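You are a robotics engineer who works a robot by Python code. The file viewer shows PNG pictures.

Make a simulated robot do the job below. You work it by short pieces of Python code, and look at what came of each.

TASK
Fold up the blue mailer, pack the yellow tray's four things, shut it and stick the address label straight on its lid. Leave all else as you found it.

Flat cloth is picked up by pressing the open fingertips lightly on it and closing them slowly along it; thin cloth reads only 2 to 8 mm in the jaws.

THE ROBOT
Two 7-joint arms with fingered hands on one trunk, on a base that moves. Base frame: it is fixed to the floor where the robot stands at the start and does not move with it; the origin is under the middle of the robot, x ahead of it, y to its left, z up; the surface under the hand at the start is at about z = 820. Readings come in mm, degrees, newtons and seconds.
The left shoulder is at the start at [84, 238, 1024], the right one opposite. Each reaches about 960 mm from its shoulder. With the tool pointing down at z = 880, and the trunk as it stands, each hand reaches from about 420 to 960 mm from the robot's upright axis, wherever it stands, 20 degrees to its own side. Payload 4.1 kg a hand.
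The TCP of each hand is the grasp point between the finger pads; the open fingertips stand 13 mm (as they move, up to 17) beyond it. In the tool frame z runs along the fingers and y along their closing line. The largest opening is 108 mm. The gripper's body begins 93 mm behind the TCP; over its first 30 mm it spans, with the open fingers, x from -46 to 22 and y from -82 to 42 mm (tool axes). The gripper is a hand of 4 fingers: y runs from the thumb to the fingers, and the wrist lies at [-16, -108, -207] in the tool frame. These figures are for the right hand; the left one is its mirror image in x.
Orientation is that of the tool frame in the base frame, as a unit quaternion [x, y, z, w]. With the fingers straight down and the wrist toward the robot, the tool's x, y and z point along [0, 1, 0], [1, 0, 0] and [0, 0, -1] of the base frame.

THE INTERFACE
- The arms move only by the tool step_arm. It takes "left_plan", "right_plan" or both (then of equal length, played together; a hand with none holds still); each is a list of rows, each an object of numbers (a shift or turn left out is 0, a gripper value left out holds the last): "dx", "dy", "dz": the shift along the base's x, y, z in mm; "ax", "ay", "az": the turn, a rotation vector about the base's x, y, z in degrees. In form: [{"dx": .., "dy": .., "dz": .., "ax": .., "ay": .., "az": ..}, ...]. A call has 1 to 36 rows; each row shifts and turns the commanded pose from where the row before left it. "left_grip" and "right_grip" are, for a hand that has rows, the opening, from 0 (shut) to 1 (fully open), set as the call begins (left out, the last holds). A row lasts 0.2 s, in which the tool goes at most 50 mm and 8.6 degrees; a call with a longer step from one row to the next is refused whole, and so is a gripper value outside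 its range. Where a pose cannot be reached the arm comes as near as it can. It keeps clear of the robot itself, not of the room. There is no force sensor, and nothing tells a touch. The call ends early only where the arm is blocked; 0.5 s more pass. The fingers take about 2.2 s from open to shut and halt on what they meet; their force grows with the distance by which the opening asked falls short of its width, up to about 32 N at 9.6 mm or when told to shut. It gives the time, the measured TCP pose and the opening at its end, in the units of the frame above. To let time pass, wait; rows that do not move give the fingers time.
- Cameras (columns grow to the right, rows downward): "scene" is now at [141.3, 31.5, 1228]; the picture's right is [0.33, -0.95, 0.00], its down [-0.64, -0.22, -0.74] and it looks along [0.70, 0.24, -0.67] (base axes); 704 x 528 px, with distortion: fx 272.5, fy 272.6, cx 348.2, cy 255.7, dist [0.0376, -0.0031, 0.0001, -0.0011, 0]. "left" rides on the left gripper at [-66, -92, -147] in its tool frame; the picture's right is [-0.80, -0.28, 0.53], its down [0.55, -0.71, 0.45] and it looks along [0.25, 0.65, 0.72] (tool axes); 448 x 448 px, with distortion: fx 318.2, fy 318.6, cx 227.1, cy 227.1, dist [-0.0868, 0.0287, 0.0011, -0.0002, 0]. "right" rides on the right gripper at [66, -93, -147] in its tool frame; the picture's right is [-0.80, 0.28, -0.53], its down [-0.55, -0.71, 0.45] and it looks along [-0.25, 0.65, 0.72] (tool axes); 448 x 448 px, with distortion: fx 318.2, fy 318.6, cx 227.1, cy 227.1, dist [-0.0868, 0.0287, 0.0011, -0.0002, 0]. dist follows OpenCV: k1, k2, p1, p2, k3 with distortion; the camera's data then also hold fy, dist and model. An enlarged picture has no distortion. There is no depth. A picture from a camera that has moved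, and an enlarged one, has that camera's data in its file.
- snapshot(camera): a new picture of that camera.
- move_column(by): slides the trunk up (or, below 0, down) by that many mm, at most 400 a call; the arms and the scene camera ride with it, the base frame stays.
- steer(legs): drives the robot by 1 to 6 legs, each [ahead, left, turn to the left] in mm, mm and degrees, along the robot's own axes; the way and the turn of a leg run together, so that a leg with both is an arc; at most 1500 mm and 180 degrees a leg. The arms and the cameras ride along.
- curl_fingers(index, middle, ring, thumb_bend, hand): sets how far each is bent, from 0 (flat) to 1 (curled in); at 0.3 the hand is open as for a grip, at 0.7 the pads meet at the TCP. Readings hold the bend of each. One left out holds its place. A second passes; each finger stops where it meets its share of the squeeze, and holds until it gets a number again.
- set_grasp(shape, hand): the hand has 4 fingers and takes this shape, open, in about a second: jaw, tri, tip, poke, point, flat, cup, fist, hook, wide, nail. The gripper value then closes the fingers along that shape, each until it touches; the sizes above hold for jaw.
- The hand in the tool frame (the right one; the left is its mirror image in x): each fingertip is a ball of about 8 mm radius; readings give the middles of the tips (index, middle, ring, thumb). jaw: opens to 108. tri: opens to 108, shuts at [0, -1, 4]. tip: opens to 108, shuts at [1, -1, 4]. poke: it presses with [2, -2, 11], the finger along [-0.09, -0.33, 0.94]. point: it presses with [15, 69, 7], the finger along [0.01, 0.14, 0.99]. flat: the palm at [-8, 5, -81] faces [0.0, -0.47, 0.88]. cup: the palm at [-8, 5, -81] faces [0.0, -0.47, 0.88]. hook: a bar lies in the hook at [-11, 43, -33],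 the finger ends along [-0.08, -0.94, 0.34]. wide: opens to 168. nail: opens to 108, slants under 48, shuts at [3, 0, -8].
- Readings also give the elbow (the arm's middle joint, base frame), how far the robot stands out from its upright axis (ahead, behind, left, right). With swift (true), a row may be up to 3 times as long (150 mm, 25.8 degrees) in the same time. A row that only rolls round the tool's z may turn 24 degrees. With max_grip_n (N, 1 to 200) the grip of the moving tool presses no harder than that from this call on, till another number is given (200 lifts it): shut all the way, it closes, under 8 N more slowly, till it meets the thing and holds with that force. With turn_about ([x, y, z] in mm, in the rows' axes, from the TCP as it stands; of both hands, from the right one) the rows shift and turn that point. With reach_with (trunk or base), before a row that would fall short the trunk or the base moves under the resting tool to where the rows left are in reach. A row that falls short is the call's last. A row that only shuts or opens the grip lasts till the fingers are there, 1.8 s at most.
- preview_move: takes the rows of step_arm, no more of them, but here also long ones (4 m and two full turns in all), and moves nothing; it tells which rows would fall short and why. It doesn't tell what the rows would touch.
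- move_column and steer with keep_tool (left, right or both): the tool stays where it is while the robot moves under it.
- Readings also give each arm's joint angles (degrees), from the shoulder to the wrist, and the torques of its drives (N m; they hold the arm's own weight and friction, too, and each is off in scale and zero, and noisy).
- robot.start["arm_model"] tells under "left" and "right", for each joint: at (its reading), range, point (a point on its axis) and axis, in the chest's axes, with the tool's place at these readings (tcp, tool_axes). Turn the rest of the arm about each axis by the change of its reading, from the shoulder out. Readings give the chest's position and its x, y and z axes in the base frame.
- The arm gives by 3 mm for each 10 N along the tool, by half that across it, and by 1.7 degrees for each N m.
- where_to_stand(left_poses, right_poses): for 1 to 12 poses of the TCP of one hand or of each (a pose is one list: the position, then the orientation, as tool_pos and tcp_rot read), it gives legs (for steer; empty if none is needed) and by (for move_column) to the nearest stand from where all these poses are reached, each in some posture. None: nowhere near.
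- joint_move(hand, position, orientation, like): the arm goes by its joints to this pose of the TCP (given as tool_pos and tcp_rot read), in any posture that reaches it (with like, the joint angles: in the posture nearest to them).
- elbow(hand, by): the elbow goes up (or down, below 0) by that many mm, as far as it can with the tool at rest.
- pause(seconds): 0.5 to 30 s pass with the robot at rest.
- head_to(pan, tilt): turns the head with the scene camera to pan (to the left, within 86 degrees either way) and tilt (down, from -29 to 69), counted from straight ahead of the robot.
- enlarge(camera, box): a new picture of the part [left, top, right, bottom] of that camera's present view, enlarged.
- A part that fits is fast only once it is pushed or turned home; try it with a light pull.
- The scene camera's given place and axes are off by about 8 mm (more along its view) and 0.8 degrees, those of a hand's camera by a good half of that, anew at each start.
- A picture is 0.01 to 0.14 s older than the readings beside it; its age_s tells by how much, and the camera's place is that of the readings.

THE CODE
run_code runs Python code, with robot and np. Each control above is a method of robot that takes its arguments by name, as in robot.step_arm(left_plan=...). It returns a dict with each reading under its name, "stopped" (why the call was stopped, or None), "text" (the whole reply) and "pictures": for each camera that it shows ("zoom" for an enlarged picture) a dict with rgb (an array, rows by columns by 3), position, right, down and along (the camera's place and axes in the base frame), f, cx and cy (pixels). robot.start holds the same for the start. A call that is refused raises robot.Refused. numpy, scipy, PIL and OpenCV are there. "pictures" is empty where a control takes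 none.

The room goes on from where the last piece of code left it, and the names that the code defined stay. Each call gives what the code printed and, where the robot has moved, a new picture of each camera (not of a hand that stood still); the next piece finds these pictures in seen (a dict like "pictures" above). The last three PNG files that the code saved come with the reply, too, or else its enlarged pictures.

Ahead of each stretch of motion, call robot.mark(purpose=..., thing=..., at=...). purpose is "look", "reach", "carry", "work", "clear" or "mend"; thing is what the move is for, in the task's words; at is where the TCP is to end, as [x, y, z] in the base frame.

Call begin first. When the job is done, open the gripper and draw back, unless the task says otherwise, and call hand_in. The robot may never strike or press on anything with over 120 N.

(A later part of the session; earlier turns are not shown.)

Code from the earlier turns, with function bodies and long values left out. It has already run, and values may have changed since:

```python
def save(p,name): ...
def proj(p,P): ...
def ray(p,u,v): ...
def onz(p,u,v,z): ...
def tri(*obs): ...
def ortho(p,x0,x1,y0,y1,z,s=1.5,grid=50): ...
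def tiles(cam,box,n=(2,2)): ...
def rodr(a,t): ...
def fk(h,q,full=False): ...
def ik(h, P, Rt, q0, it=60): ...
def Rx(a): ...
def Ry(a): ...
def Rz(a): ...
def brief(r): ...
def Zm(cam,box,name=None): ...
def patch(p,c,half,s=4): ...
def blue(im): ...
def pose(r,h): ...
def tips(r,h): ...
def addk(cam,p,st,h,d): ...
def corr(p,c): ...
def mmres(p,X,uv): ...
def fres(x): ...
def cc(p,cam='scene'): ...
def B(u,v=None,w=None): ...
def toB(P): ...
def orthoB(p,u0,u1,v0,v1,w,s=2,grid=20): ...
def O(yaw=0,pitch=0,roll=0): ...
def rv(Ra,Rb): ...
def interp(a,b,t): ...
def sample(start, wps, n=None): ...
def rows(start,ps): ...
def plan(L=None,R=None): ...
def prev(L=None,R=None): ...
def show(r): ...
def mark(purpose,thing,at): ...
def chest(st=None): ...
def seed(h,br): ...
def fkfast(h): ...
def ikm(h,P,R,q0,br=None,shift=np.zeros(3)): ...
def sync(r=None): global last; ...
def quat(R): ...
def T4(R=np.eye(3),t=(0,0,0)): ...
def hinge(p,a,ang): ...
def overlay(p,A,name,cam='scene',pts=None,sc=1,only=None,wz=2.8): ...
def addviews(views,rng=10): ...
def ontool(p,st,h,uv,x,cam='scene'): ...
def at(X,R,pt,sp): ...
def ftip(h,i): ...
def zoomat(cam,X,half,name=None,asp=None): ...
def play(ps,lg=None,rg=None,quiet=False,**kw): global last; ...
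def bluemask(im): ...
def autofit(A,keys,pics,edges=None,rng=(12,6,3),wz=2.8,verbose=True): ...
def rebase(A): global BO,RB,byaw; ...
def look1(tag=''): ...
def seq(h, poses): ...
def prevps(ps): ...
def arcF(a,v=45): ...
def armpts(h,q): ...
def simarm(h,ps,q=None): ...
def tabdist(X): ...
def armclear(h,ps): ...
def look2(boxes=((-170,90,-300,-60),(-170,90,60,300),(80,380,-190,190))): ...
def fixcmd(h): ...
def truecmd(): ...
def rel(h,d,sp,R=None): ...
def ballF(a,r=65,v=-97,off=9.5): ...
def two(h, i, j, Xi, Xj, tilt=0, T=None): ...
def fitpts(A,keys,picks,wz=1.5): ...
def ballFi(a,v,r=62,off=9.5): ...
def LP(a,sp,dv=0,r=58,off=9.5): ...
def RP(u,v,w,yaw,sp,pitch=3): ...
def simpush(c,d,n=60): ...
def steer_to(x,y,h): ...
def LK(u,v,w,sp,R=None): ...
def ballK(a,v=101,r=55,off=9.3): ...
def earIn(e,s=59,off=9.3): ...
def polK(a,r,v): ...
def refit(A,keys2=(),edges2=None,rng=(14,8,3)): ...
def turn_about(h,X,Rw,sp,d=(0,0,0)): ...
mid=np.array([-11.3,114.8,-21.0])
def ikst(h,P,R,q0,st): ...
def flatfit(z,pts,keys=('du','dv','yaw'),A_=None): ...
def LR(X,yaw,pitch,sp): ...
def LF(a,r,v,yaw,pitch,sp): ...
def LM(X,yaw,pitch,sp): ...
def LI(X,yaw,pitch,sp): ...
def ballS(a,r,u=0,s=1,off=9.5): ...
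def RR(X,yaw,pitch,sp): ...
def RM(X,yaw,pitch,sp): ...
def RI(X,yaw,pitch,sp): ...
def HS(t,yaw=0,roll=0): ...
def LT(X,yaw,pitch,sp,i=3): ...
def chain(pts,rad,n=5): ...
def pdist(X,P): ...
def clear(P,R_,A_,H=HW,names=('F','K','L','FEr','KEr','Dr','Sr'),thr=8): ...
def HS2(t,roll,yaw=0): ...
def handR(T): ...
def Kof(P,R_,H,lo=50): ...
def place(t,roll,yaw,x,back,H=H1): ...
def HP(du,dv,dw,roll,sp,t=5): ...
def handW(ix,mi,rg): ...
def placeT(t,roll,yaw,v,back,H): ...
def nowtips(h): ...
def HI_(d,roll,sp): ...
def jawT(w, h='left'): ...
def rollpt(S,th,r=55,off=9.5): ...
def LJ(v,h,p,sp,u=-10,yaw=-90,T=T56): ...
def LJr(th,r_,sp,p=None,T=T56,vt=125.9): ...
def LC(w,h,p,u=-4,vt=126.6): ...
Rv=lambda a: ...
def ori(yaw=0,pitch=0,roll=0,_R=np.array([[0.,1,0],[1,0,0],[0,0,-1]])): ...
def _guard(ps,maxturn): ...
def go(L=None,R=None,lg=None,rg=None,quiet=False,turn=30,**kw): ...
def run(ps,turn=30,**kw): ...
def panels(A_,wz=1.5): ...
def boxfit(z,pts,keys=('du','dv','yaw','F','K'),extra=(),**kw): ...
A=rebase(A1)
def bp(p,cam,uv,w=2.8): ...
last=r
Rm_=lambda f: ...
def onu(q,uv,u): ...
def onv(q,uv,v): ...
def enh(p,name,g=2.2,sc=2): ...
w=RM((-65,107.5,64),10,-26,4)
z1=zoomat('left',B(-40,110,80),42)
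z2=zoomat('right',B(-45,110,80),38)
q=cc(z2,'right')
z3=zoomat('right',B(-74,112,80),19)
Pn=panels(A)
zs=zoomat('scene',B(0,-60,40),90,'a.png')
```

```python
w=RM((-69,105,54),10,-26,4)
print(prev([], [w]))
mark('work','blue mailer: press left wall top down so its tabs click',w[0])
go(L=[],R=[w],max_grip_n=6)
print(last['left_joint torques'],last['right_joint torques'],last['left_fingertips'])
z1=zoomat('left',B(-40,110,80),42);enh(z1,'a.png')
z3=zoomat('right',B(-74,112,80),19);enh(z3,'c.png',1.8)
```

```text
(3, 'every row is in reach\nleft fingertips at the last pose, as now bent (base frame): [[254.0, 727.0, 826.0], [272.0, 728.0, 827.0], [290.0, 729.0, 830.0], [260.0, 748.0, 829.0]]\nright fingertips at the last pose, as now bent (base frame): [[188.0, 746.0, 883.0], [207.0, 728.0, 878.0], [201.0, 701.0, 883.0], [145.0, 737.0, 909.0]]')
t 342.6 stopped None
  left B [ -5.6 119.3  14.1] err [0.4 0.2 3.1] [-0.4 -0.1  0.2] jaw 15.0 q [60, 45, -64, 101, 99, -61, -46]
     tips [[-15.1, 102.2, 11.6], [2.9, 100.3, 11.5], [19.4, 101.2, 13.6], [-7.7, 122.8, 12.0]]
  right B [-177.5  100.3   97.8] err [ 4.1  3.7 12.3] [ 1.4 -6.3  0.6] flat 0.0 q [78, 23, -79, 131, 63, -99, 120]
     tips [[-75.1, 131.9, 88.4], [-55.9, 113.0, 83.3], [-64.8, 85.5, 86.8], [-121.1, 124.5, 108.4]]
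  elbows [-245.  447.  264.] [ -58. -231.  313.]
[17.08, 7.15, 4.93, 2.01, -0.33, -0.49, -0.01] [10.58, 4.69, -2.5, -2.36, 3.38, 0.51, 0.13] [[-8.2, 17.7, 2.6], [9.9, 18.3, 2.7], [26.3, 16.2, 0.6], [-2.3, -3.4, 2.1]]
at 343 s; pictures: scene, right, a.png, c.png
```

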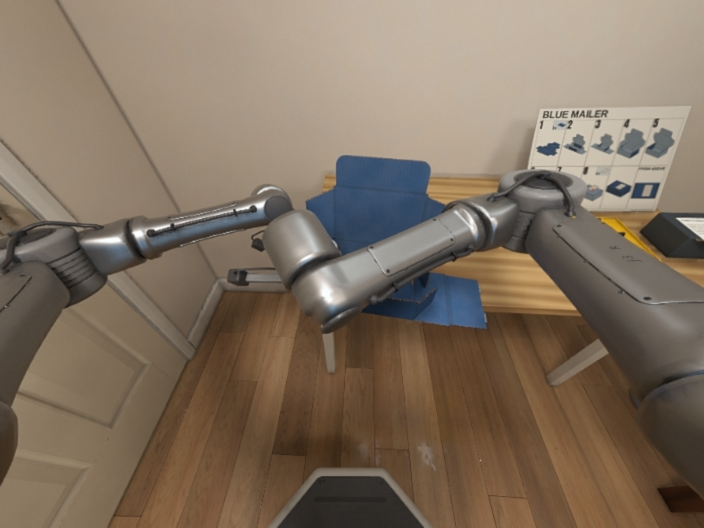

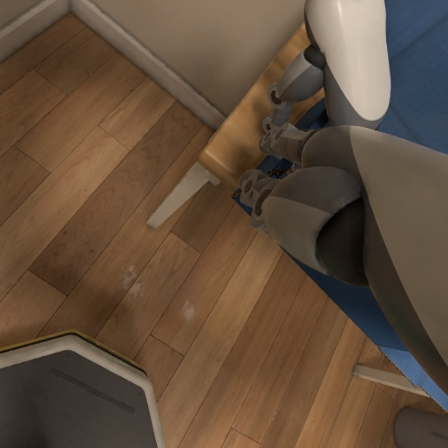

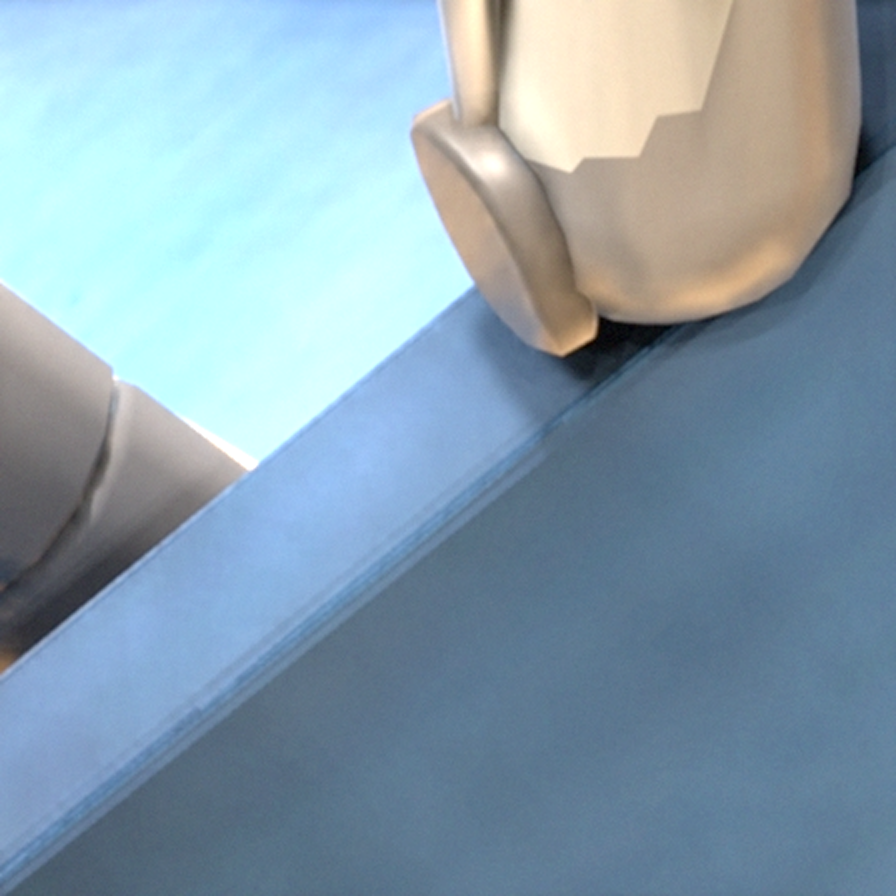

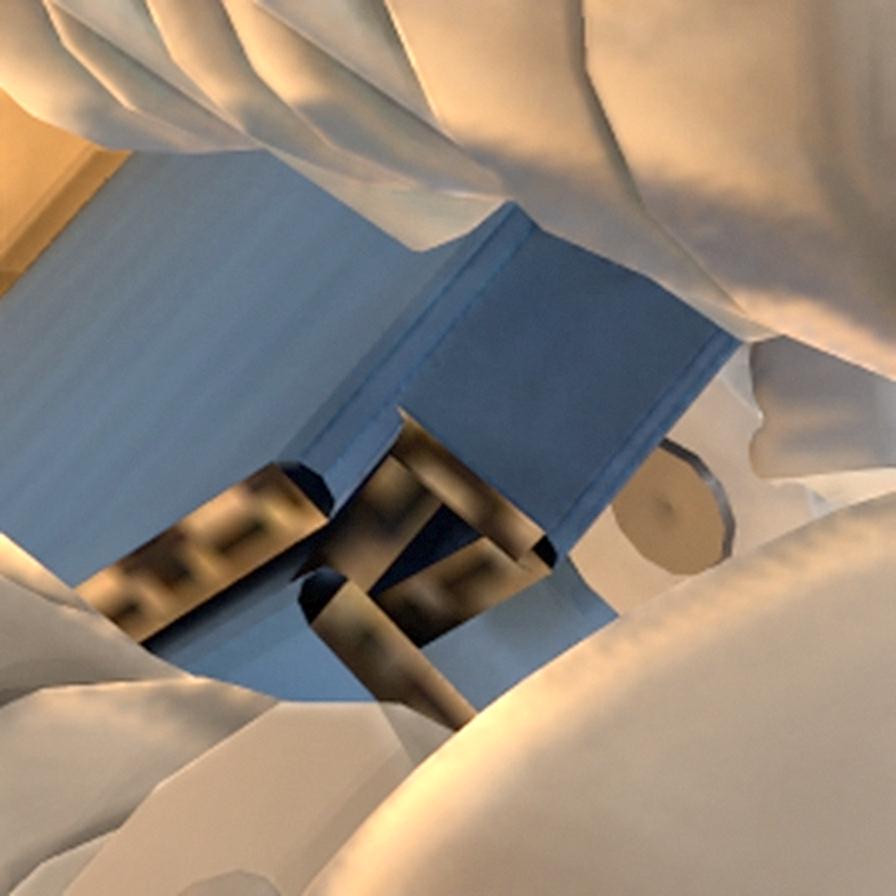

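```python
q=cc(z3,'right');print(toB(q['position']))
for n,uv,u in [('strip top out',(402,410),-74),('strip top in',(543,533),-74),('strip bot out',(393,447),-74),('strip bot in',(520,562),-74),('inner in top',(555,570),-74),('inner in low',(422,650),-73.6),('inner out top',(487,538),-74),('inner out low',(372,600),-73.6),('outer out top',(275,462),-78),('outer in top',(330,517),-78),('outer out low',(80,585),-78),('outer in low',(143,640),-78)]:
    print(n,onu(q,(uv[0]/2,uv[1]/2),u))
```

```text
[-225.47  150.33  266.09]
strip top out [-74.  114.5  79.2]
strip top in [-74.  108.6  80.2]
strip bot out [-74.  113.7  77.7]
strip bot in [-74.  108.2  78.4]
inner in top [-74.  107.4  79.4]
inner in low [-73.6 107.2  71.2]
inner out top [-74.  109.5  78. ]
inner out low [-73.6 109.6  71.1]
outer out top [-78.  116.3  77.9]
outer in top [-78.  113.8  78. ]
outer out low [-78.  116.5  65.9]
outer in low [-78.  113.7  66.4]
at 343 s; pictures: none, as the robot has not moved
```

```python
w=RM((-62,107,80),10,-26,6)
mark('work','blue mailer: press left wall top down so its tabs click',w[0])
go(L=[],R=[RM((-61,109.5,86),10,-26,16),RM((-60,107.5,91),10,-26,8),w])
z1=zoomat('left',B(-40,110,80),42);enh(z1,'a.png')
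z3=zoomat('right',B(-72,112,80),19);enh(z3,'c.png',1.8)
```

```text
t 344.1 stopped None
  left B [ -5.3 119.1  14.2] err [ 0.8 -0.   3.2] [-0.6  0.2  0.2] jaw 15.4 q [60, 45, -64, 101, 99, -61, -46]
     tips [[-15.0, 103.0, 11.6], [3.1, 102.1, 11.0], [22.0, 100.7, 14.0], [-7.4, 123.4, 13.1]]
  right B [-173.2   98.6  113. ] err [1.4 0.  1.5] [-0.1 -1.1 -0.2] flat 0.0 q [79, 24, -74, 128, 70, -99, 117]
     tips [[-71.8, 128.6, 93.4], [-68.8, 102.6, 79.7], [-62.2, 82.0, 92.1], [-115.8, 122.3, 117.7]]
  elbows [-245.  445.  264.] [ -57. -238.  324.]
at 344 s; pictures: scene, right, a.png, c.png
```

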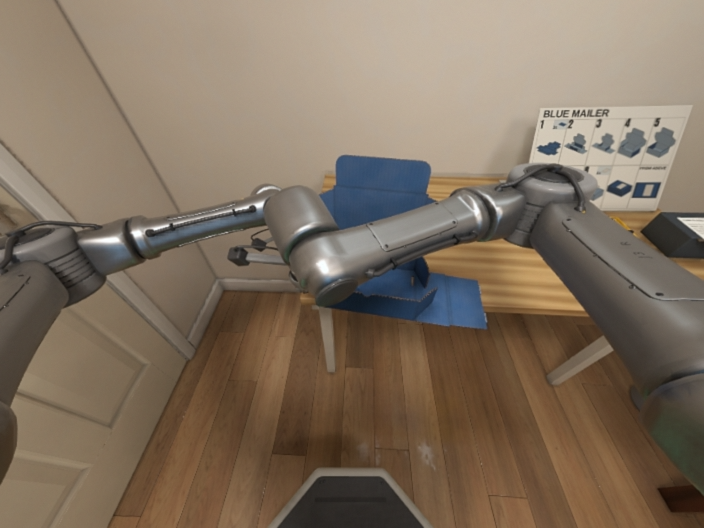

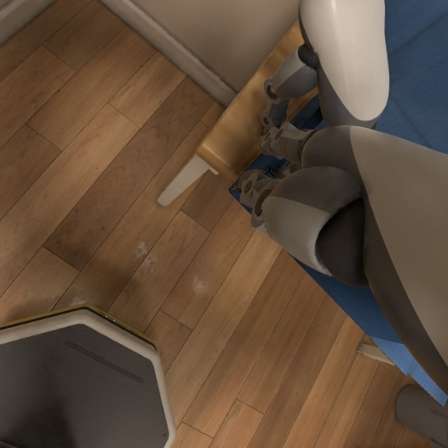

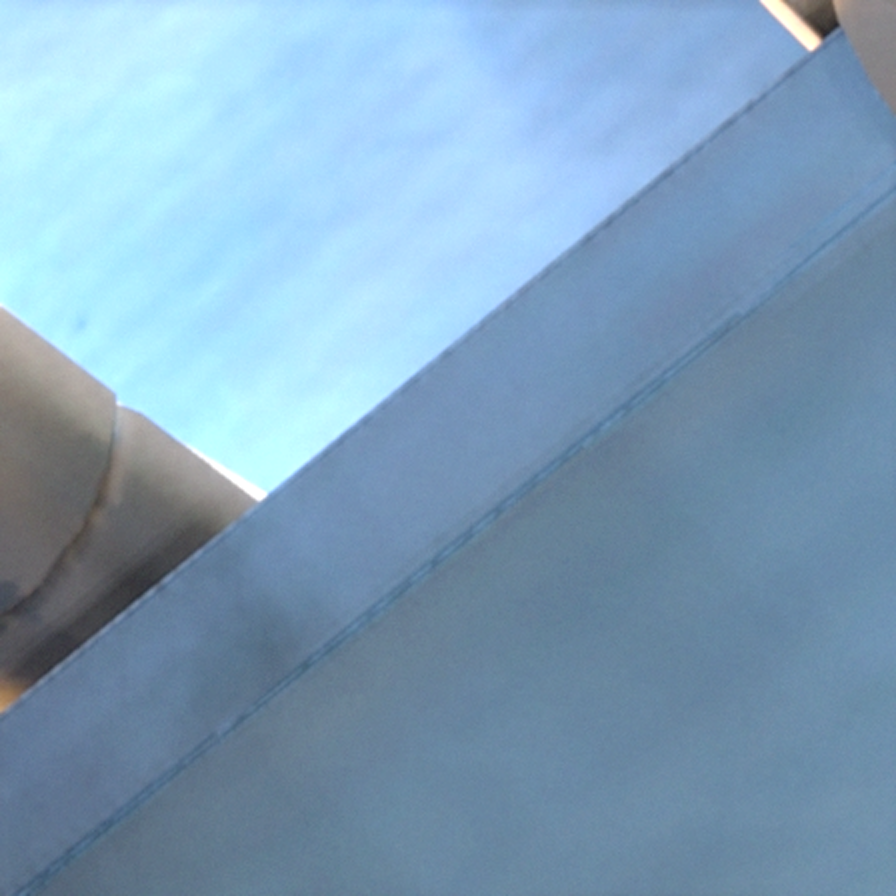

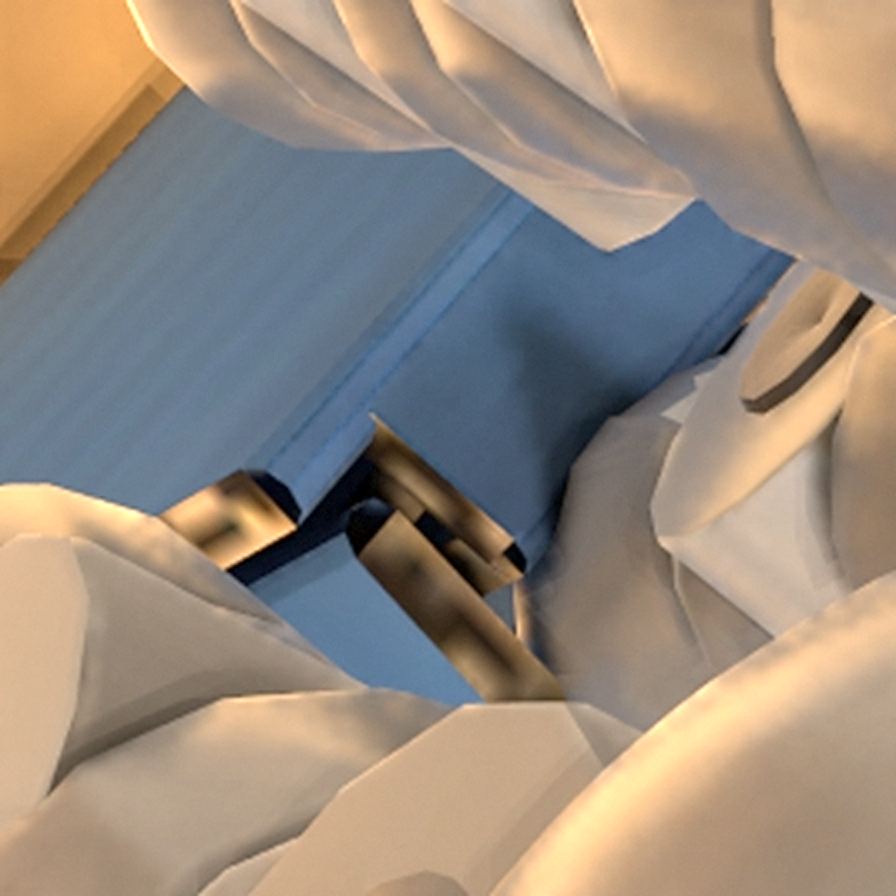

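```python
q=cc(z3,'right');print(toB(q['position']))
for n,uv,u in [('strip top out',(373,413),-74),('strip top in',(515,545),-74),('strip bot out',(368,450),-74),('outer out top',(246,470),-78),('outer in top',(298,527),-78)]:
    print(n,onu(q,(uv[0]/2,uv[1]/2),u))
print(last['right_bend'],last['right_fingertips'],last['right_joint torques'])
p=robot.snapshot(camera='left')['pictures']['left'];enh(p,'a.png',1.8)
zs=zoomat('scene',B(0,-20,40),110);overlay(zs,A,'b.png')
zl=zoomat('left',B(-68,108,80),45);enh(zl,'c.png',1.8)
```

```text
[-203.34  153.66  283.26]
strip top out [-74.  115.6  80.9]
strip top in [-74.  109.4  81.8]
strip bot out [-74.  114.6  79.3]
outer out top [-78.  117.2  79.5]
outer in top [-78.  114.7  79.5]
[0.0, 0.05, 0.0, 0.71] [[12.3, 103.5, -26.6], [-13.7, 107.9, -13.5], [-35.2, 105.5, -25.9], [13.5, 52.9, -29.9]] [26.56, 3.67, 8.85, 1.11, -1.63, 0.33, -0.1]
at 344 s; pictures: a.png, b.png, c.png
```

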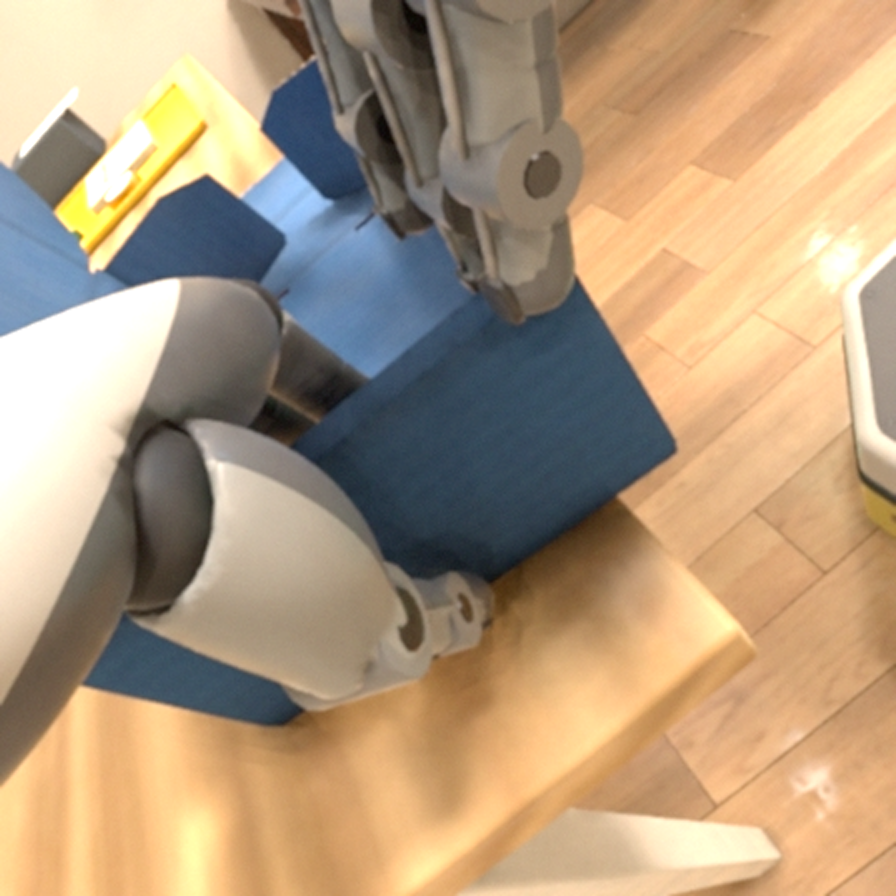

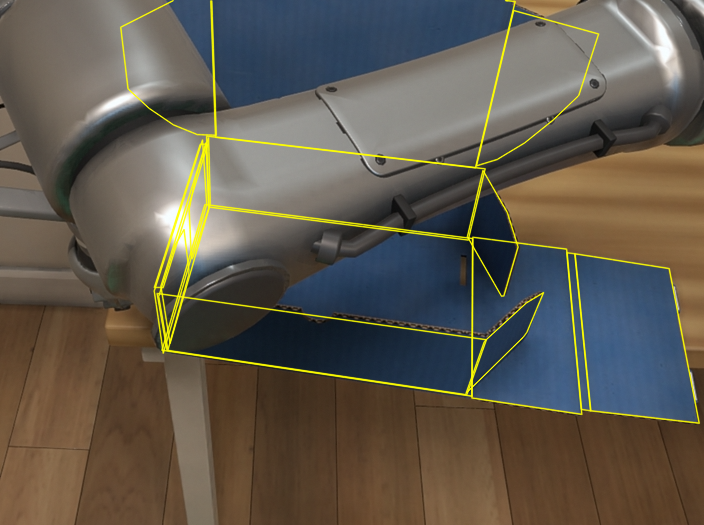

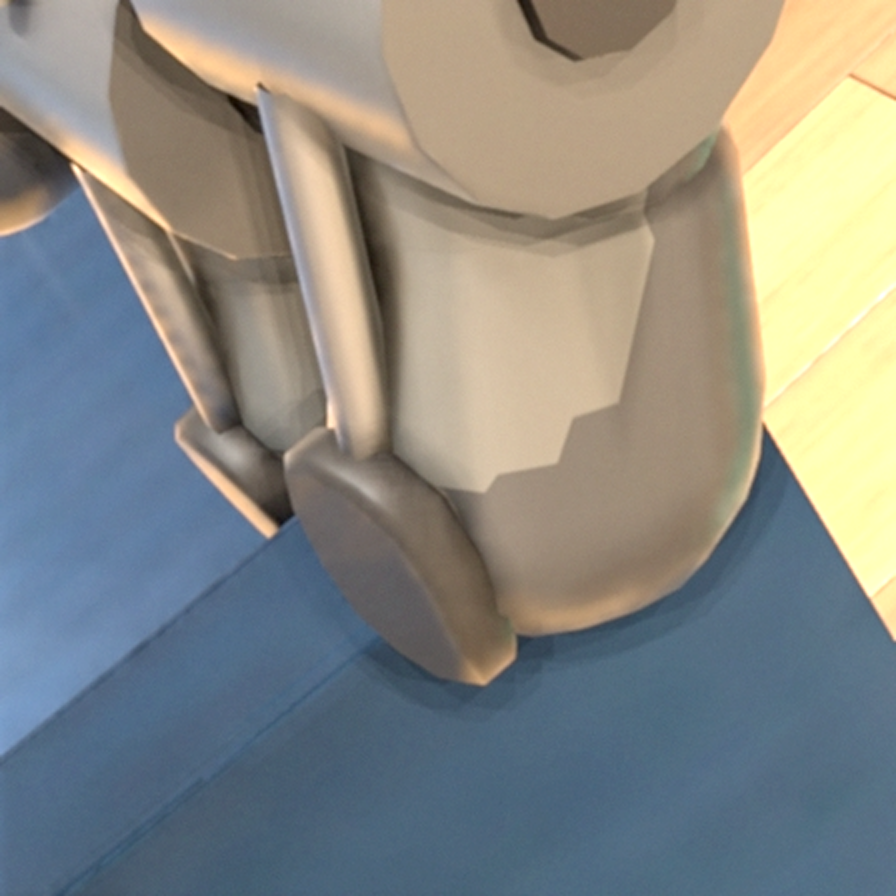

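```python
W=[RM((-60,100,92),10,-26,14),RM((-58,80,118),14,-24,30),RM((-50,-90,140),50,-8,45)]
ps=plan(None,W);print(len(ps['right']),armclear('right',ps['right']),prev(None,W))
mark('clear','blue mailer: left wall top',W[-1][0])
go(R=W,turn=60)
zs=zoomat('scene',B(0,105,30),45,'a.png');enh(zs,'a.png',1.8,1.5)
zs2=zoomat('scene',B(0,-20,40),110);overlay(zs2,A,'b.png')
```

```text
8 (366, array([  97.,   87., -118.,  143.,   42.,  -46.,   65.])) (8, 'right hand would fall short: row 5, 6, 7, 8 (row 5: joint 3, 4 at its end (1 is at the shoulder); short by 11.0 mm and 2.0 degrees; another posture of the arm reaches the last pose; with reach_with the robot looks for a place from which the rows are in reach)\nright fingertips at the last pose, as now bent (base frame): [[210.0, 538.0, 966.0], [233.0, 525.0, 954.0], [249.0, 512.0, 966.0], [180.0, 499.0, 978.0]]')
Traceback (most recent call last):
  File "code187", line 4, in <module>
    go(R=W,turn=60)
    ~~^^^^^^^^^^^^^
  File "code160", line 9, in go
    _guard(plan(L,R),turn);return _go(L,R,lg,rg,quiet,**kw)
                                  ~~~^^^^^^^^^^^^^^^^^^^^^^
  File "code22", line 6, in go
    if not t.startswith('every row'): raise RuntimeError(t)
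                                      ^^^^^^^^^^^^^^^^^^^^^
RuntimeError: right hand would fall short: row 5, 6, 7, 8 (row 5: joint 3, 4 at its end (1 is at the shoulder); short by 11.0 mm and 2.0 degrees; another posture of the arm reaches the last pose; with reach_with the robot looks for a place from which the rows are in reach)
right fingertips at the last pose, as now bent (base frame): [[210.0, 538.0, 966.0], [233.0, 525.0, 954.0], [249.0, 512.0, 966.0], [180.0, 499.0, 978.0]]
at 344 s; pictures: scene
```

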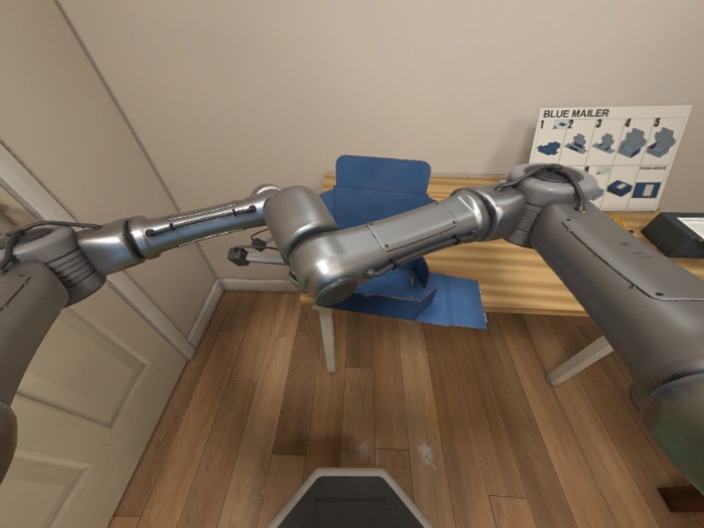

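```python
print(toB(armpts('right',np.array(last['right_joint angles']))).round())
print(toB(armpts('left',np.array(last['left_joint angles']))).round())
for W in ([RM((-60,100,92),10,-26,14),RM((-55,85,118),18,-22,30),RM((-10,40,130),70,-5,45),RM((-10,-20,130),85,0,45)],
          [RM((-60,100,92),10,-26,14),RM((-55,85,118),18,-22,30),RM((-20,50,125),75,-5,45)]):
    ps=plan(None,W);print(len(ps['right']),armclear('right',ps['right']),prev(None,W)[1][:200]);print([o[0].round().tolist() for o in simarm('right',ps['right'])])
```

```text
[[-468. -201.  366.]
 [-435. -265.  383.]
 [-322. -266.  366.]
 [ -57. -238.  324.]
 [ -97. -135.  325.]
 [-184.   81.  348.]
 [-172.   82.  294.]]
[[-524.  125.  366.]
 [-518.  198.  377.]
 [-443.  279.  345.]
 [-245.  445.  267.]
 [-159.  376.  256.]
 [  18.  227.  224.]
 [  15.  194.  181.]]
12 (316, array([ 75.,  76., -85., 131.,  88., -36.,  -6.])) every row is in reach
right fingertips at the last pose, as now bent (base frame): [[247.0, 595.0, 955.0], [273.0, 599.0, 943.0], [294.0, 596.0, 955.0], [244.0, 544.0, 959.0]]
[[90.0, 29.0, -83.0, 129.0, 76.0, -86.0, 119.0], [94.0, 33.0, -87.0, 134.0, 75.0, -81.0, 116.0], [94.0, 38.0, -89.0, 137.0, 71.0, -78.0, 109.0], [92.0, 42.0, -89.0, 139.0, 66.0, -75.0, 101.0], [89.0, 46.0, -90.0, 140.0, 62.0, -72.0, 92.0], [86.0, 51.0, -89.0, 140.0, 59.0, -68.0, 82.0], [84.0, 55.0, -89.0, 140.0, 57.0, -63.0, 71.0], [81.0, 59.0, -88.0, 140.0, 56.0, -58.0, 60.0], [79.0, 63.0, -88.0, 139.0, 58.0, -52.0, 49.0], [78.0, 67.0, -87.0, 137.0, 62.0, -46.0, 35.0], [76.0, 72.0, -86.0, 135.0, 72.0, -39.0, 17.0], [75.0, 76.0, -85.0, 131.0, 88.0, -36.0, -6.0]]
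10 (333, array([ 77.,  65., -86., 136.,  64., -46.,  31.])) every row is in reach
right fingertips at the last pose, as now bent (base frame): [[230.0, 669.0, 951.0], [256.0, 667.0, 939.0], [276.0, 661.0, 951.0], [218.0, 619.0, 960.0]]
[[90.0, 29.0, -83.0, 129.0, 77.0, -86.0, 119.0], [94.0, 34.0, -87.0, 134.0, 75.0, -81.0, 115.0], [94.0, 38.0, -89.0, 137.0, 70.0, -78.0, 108.0], [92.0, 42.0, -89.0, 138.0, 66.0, -75.0, 99.0], [89.0, 46.0, -89.0, 139.0, 62.0, -71.0, 89.0], [86.0, 50.0, -89.0, 140.0, 59.0, -67.0, 79.0], [83.0, 54.0, -88.0, 139.0, 57.0, -63.0, 68.0], [81.0, 58.0, -88.0, 139.0, 58.0, -57.0, 57.0], [79.0, 62.0, -87.0, 138.0, 60.0, -52.0, 44.0], [77.0, 65.0, -86.0, 136.0, 64.0, -46.0, 31.0]]
at 344 s; pictures: scene
```

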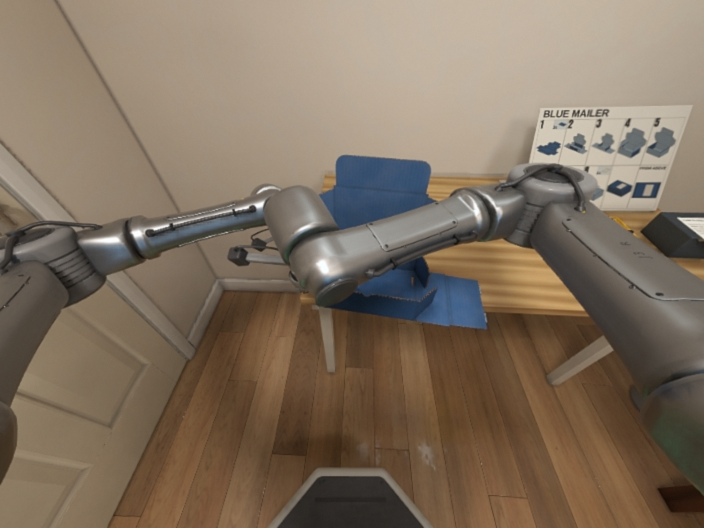

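```python
W=[RM((-60,98,94),10,-26,16),RM((-52,74,116),24,-20,32),RM((-15,15,128),72,-4,45),RM((-10,-30,130),86,2,45)]
print(prev(None,W)[1][:200])
mark('clear','blue mailer: left wall top',W[-1][0])
go(R=W,turn=90)
zs=zoomat('scene',B(0,105,30),45,'a.png');enh(zs,'a.png',1.8,1.5)
zr=zoomat('right',B(0,108,30),75);enh(zr,'b.png',1.8)
```

```text
every row is in reach
right fingertips at the last pose, as now bent (base frame): [[247.0, 585.0, 955.0], [273.0, 590.0, 943.0], [294.0, 586.0, 955.0], [245.0, 534.0, 957.0]]
t 347.1 stopped None
  left B [ -5.2 118.7  14.1] err [ 0.8 -0.3  3.1] [-0.6  0.2  0.2] jaw 14.8 q [60, 46, -64, 101, 99, -62, -46]
     tips [[-15.0, 102.7, 11.5], [3.2, 101.8, 10.9], [20.6, 101.7, 13.5], [-7.4, 123.1, 13.0]]
  right B [ -27.7 -143.5  102.4] err [ 1.5 -0.6 -2.6] [0.2 0.2 0.2] flat 0.0 q [64, 77, -72, 131, 92, -40, -12]
     tips [[-33.1, -40.5, 133.0], [-8.6, -30.9, 128.0], [14.5, -41.6, 132.2], [-37.6, -91.0, 134.3]]
  elbows [-247.  444.  265.] [-182. -554.  383.]
at 347 s; pictures: scene, right, a.png, b.png
```

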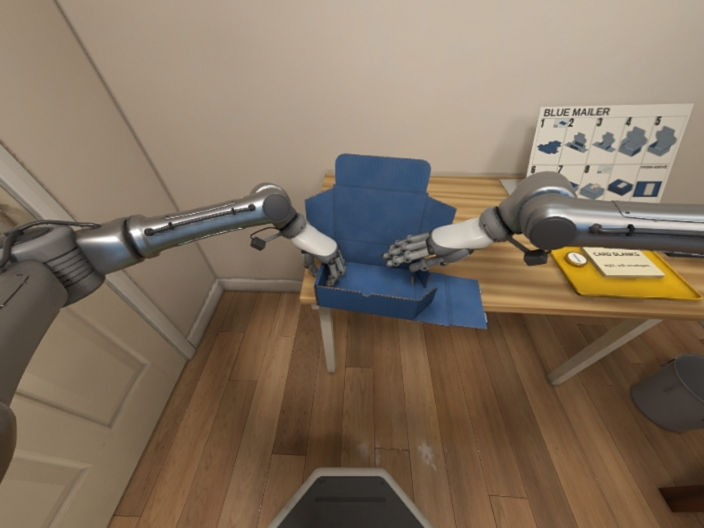

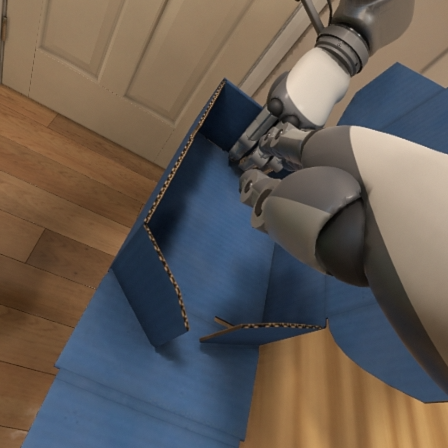

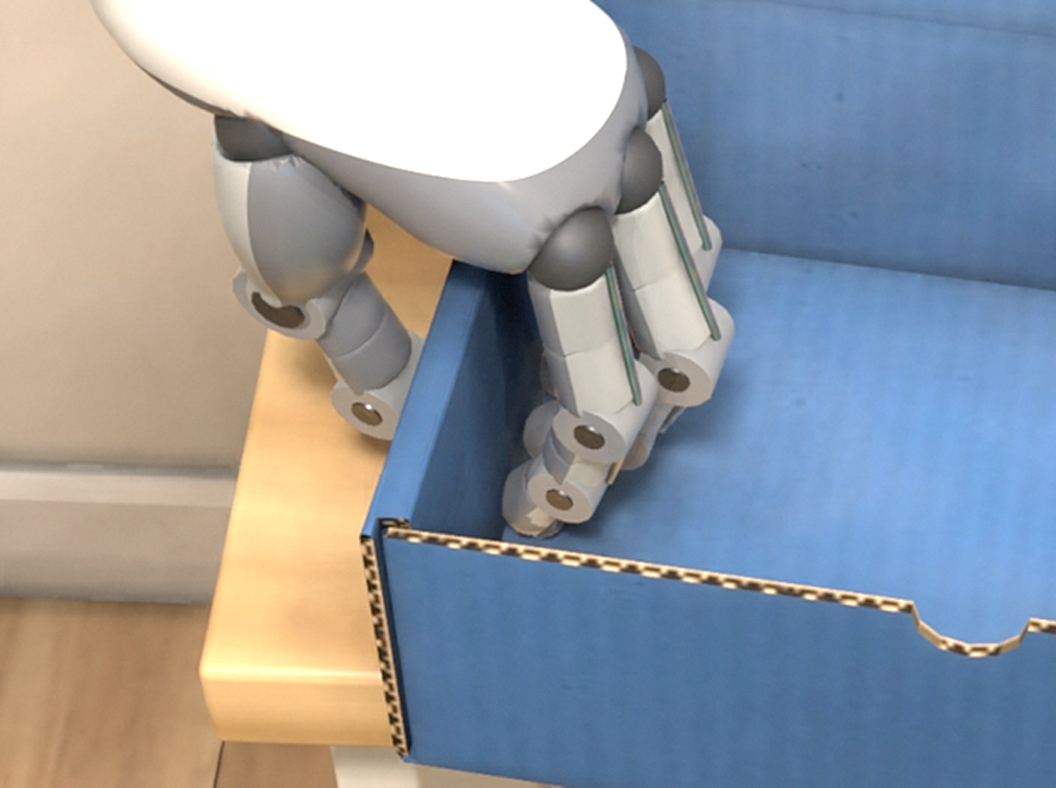

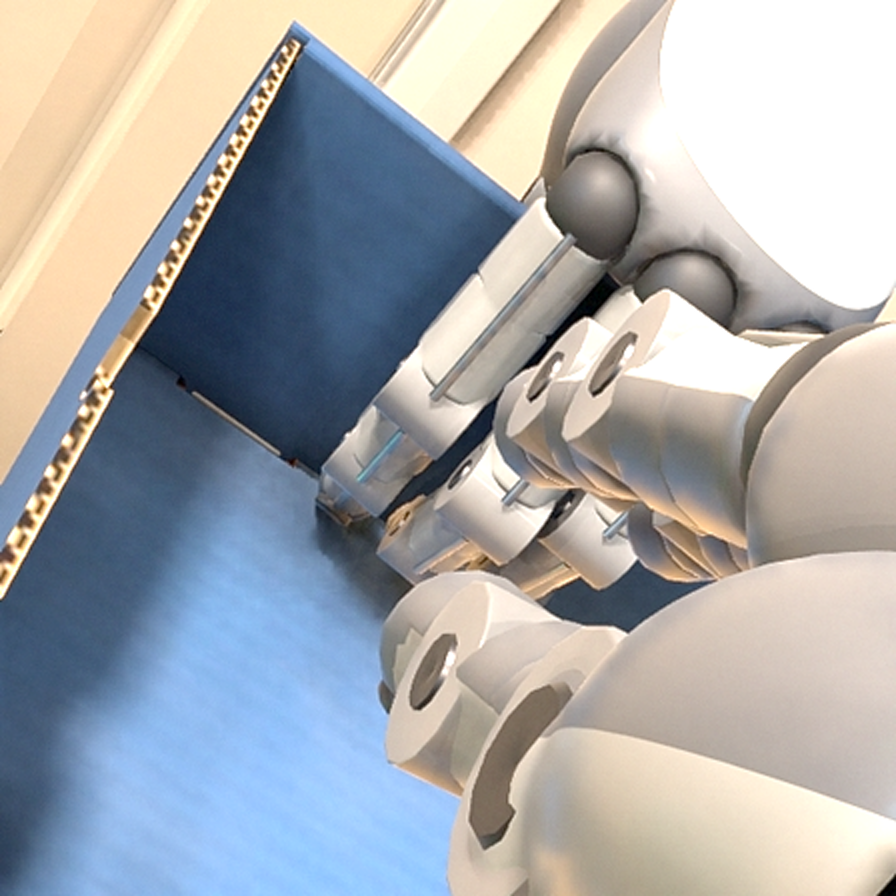

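```python
zr=zoomat('right',B(-42,108,3),19);enh(zr,'a.png',2.6)
zr2=zoomat('right',B(-72,110,78),19);enh(zr2,'b.png',2.0)
zs=zoomat('scene',B(-74,110,76),12);enh(zs,'c.png',1.8,1.3)
print(toB(cc(zr,'right')['position']))
```

```text
[ -91.19 -236.37  246.26]
at 347 s; pictures: a.png, b.png, c.png
```

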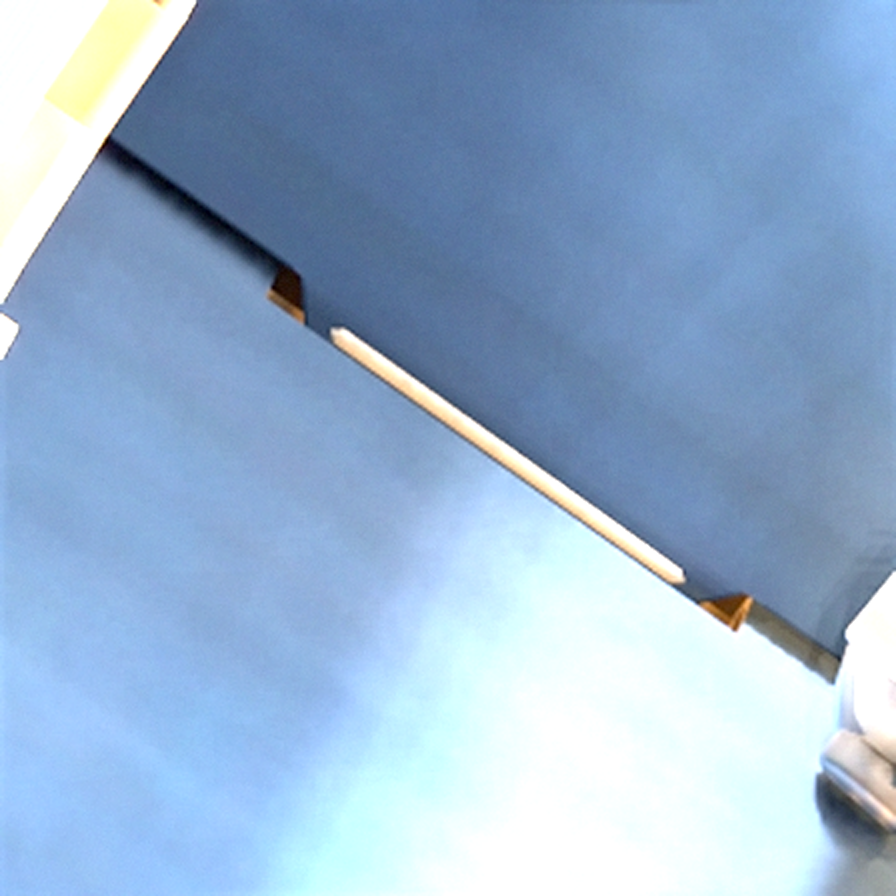

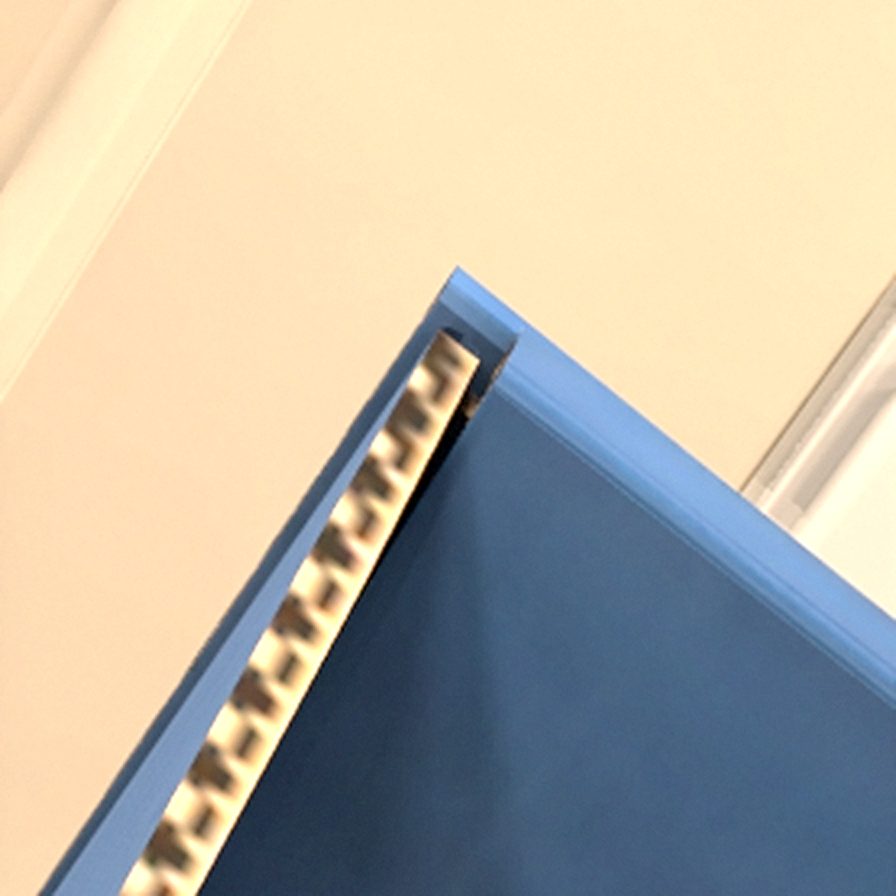

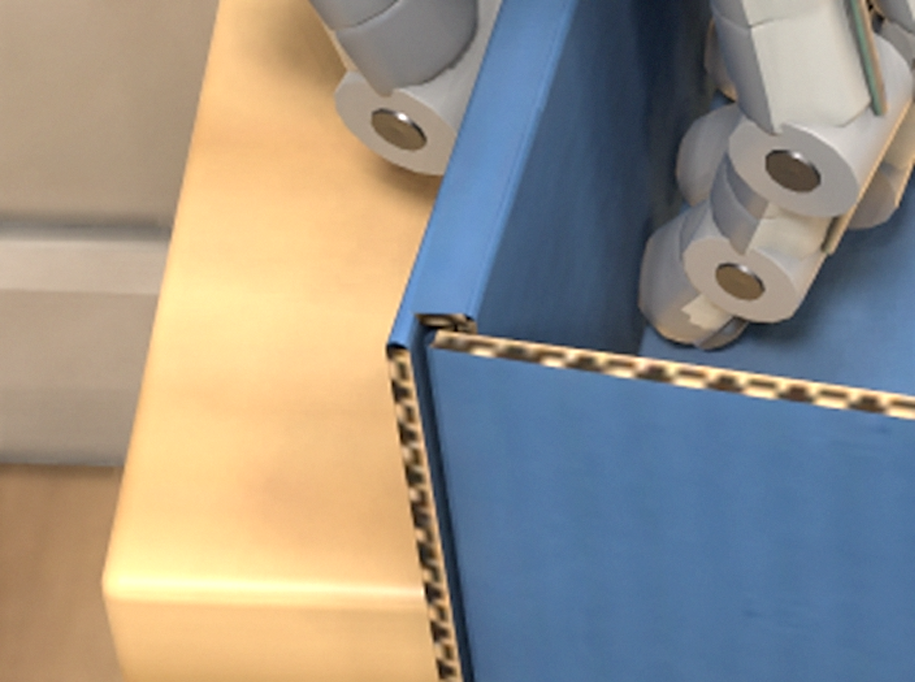

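```python
w=rel('left',(0,0,5),2.5)
mark('work','blue mailer: ease the pinch on the left wall',w[0])
go(L=[w],lg=0.24,max_grip_n=12)
zr=zoomat('right',B(-42,108,3),19);enh(zr,'a.png',2.6)
zs=zoomat('scene',B(0,105,30),45,'b.png');enh(zs,'b.png',1.8,1.3)
```

```text
t 348.1 stopped None
  left B [ -5.2 119.5  14.1] err [ 0.8  0.5 -1.9] [-0.1  0.2  0.1] jaw 23.9 q [60, 46, -64, 102, 99, -62, -46]
     tips [[-14.8, 97.7, 11.8], [3.6, 96.8, 10.6], [19.8, 97.8, 14.0], [-5.6, 129.9, 12.6]]
  right B [ -27.1 -142.6  102.7] err [ 2.1  0.3 -2.3] [0.1 0.2 0.1] flat 0.0 q [64, 77, -71, 131, 91, -41, -12]
     tips [[-32.3, -39.6, 133.1], [-7.8, -30.0, 128.1], [15.3, -40.8, 132.2], [-36.9, -90.1, 134.5]]
  elbows [-246.  445.  267.] [-184. -555.  384.]
at 348 s; pictures: scene, left, a.png, b.png
```

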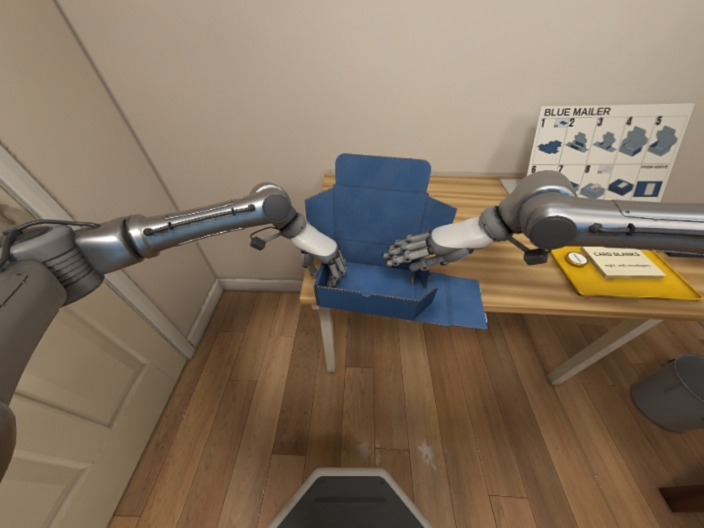

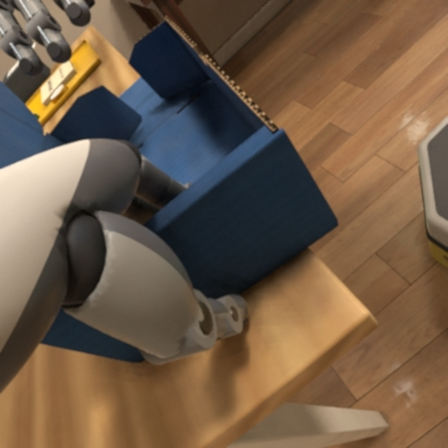

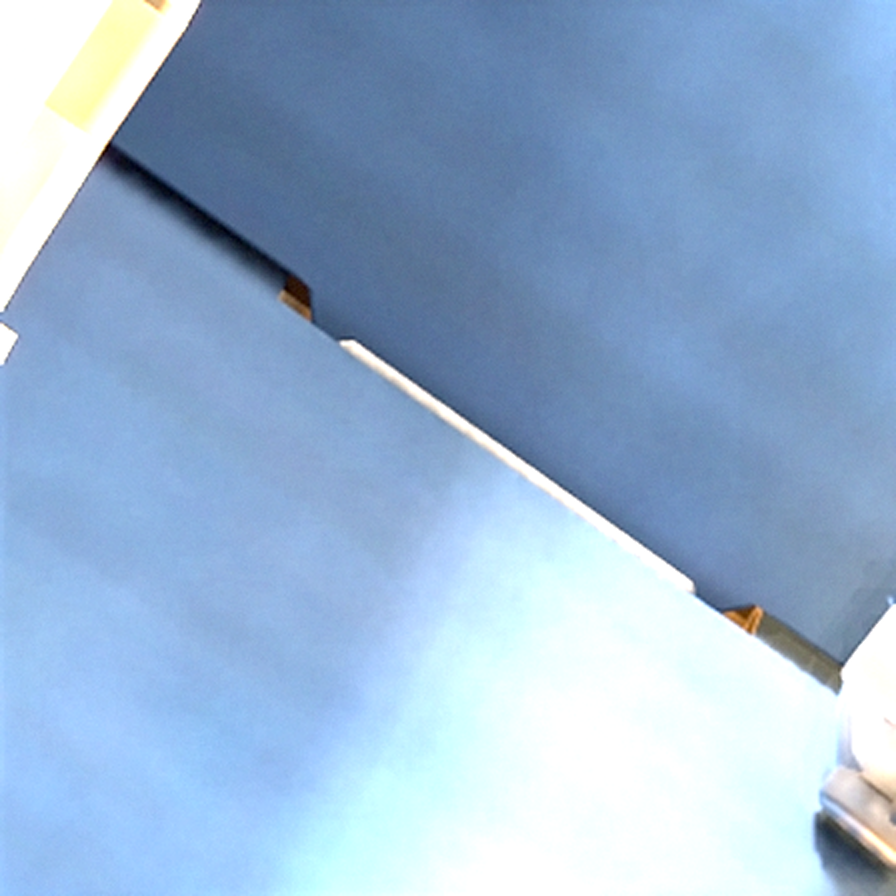

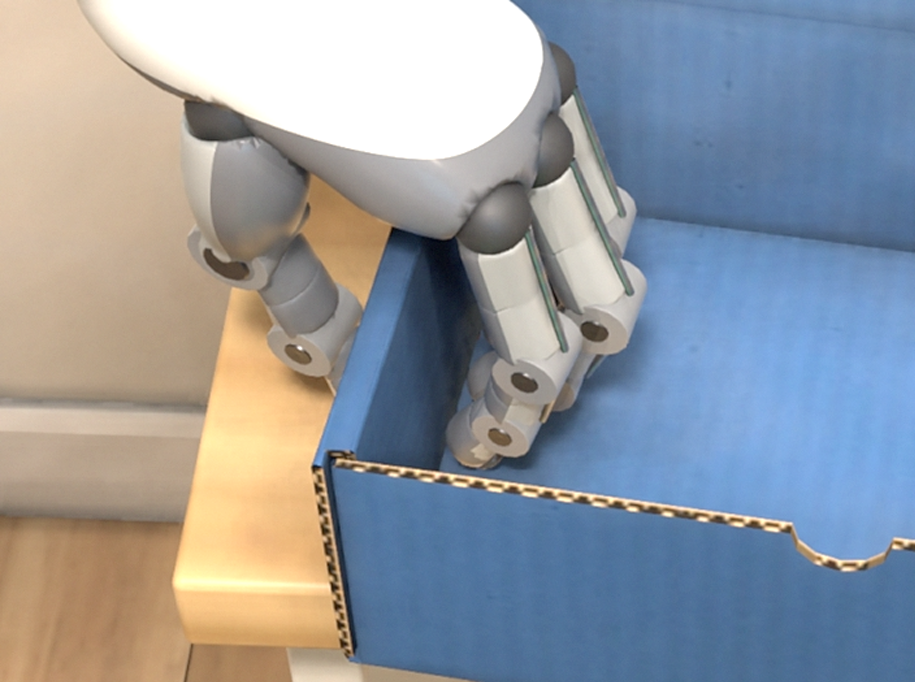

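```python
w=rel('left',(0,0,7),7)
mark('work','blue mailer: palm on the left wall top',w[0])
go(L=[w],lg=0.4,quiet=True)
last=robot.set_grasp(shape='wide',hand='left');show(last)
zs=zoomat('scene',B(0,105,50),45,'b.png');enh(zs,'b.png',1.8,1.3)
zr=zoomat('right',B(0,108,60),60);enh(zr,'a.png',1.8)
```

```text
t 350.3 stopped None
  left B [ -3.  117.9  22.7] err [ 3.  -1.2 -0.3] [ 0.1 -0.   0. ] wide 156.3 q [61, 46, -63, 102, 99, -62, -45]
     tips [[-19.5, 27.9, 41.3], [-0.3, 29.1, 37.7], [17.4, 28.6, 41.5], [14.8, 205.5, 37.5]]
  right B [ -27.1 -142.7  102.4] err [ 2.1  0.2 -2.6] [0.1 0.2 0.1] flat 0.0 q [64, 77, -71, 131, 91, -41, -12]
     tips [[-32.3, -39.7, 132.8], [-7.8, -30.1, 127.8], [15.2, -40.9, 131.9], [-36.9, -90.2, 134.2]]
at 350 s; pictures: scene, left, b.png, a.png
```

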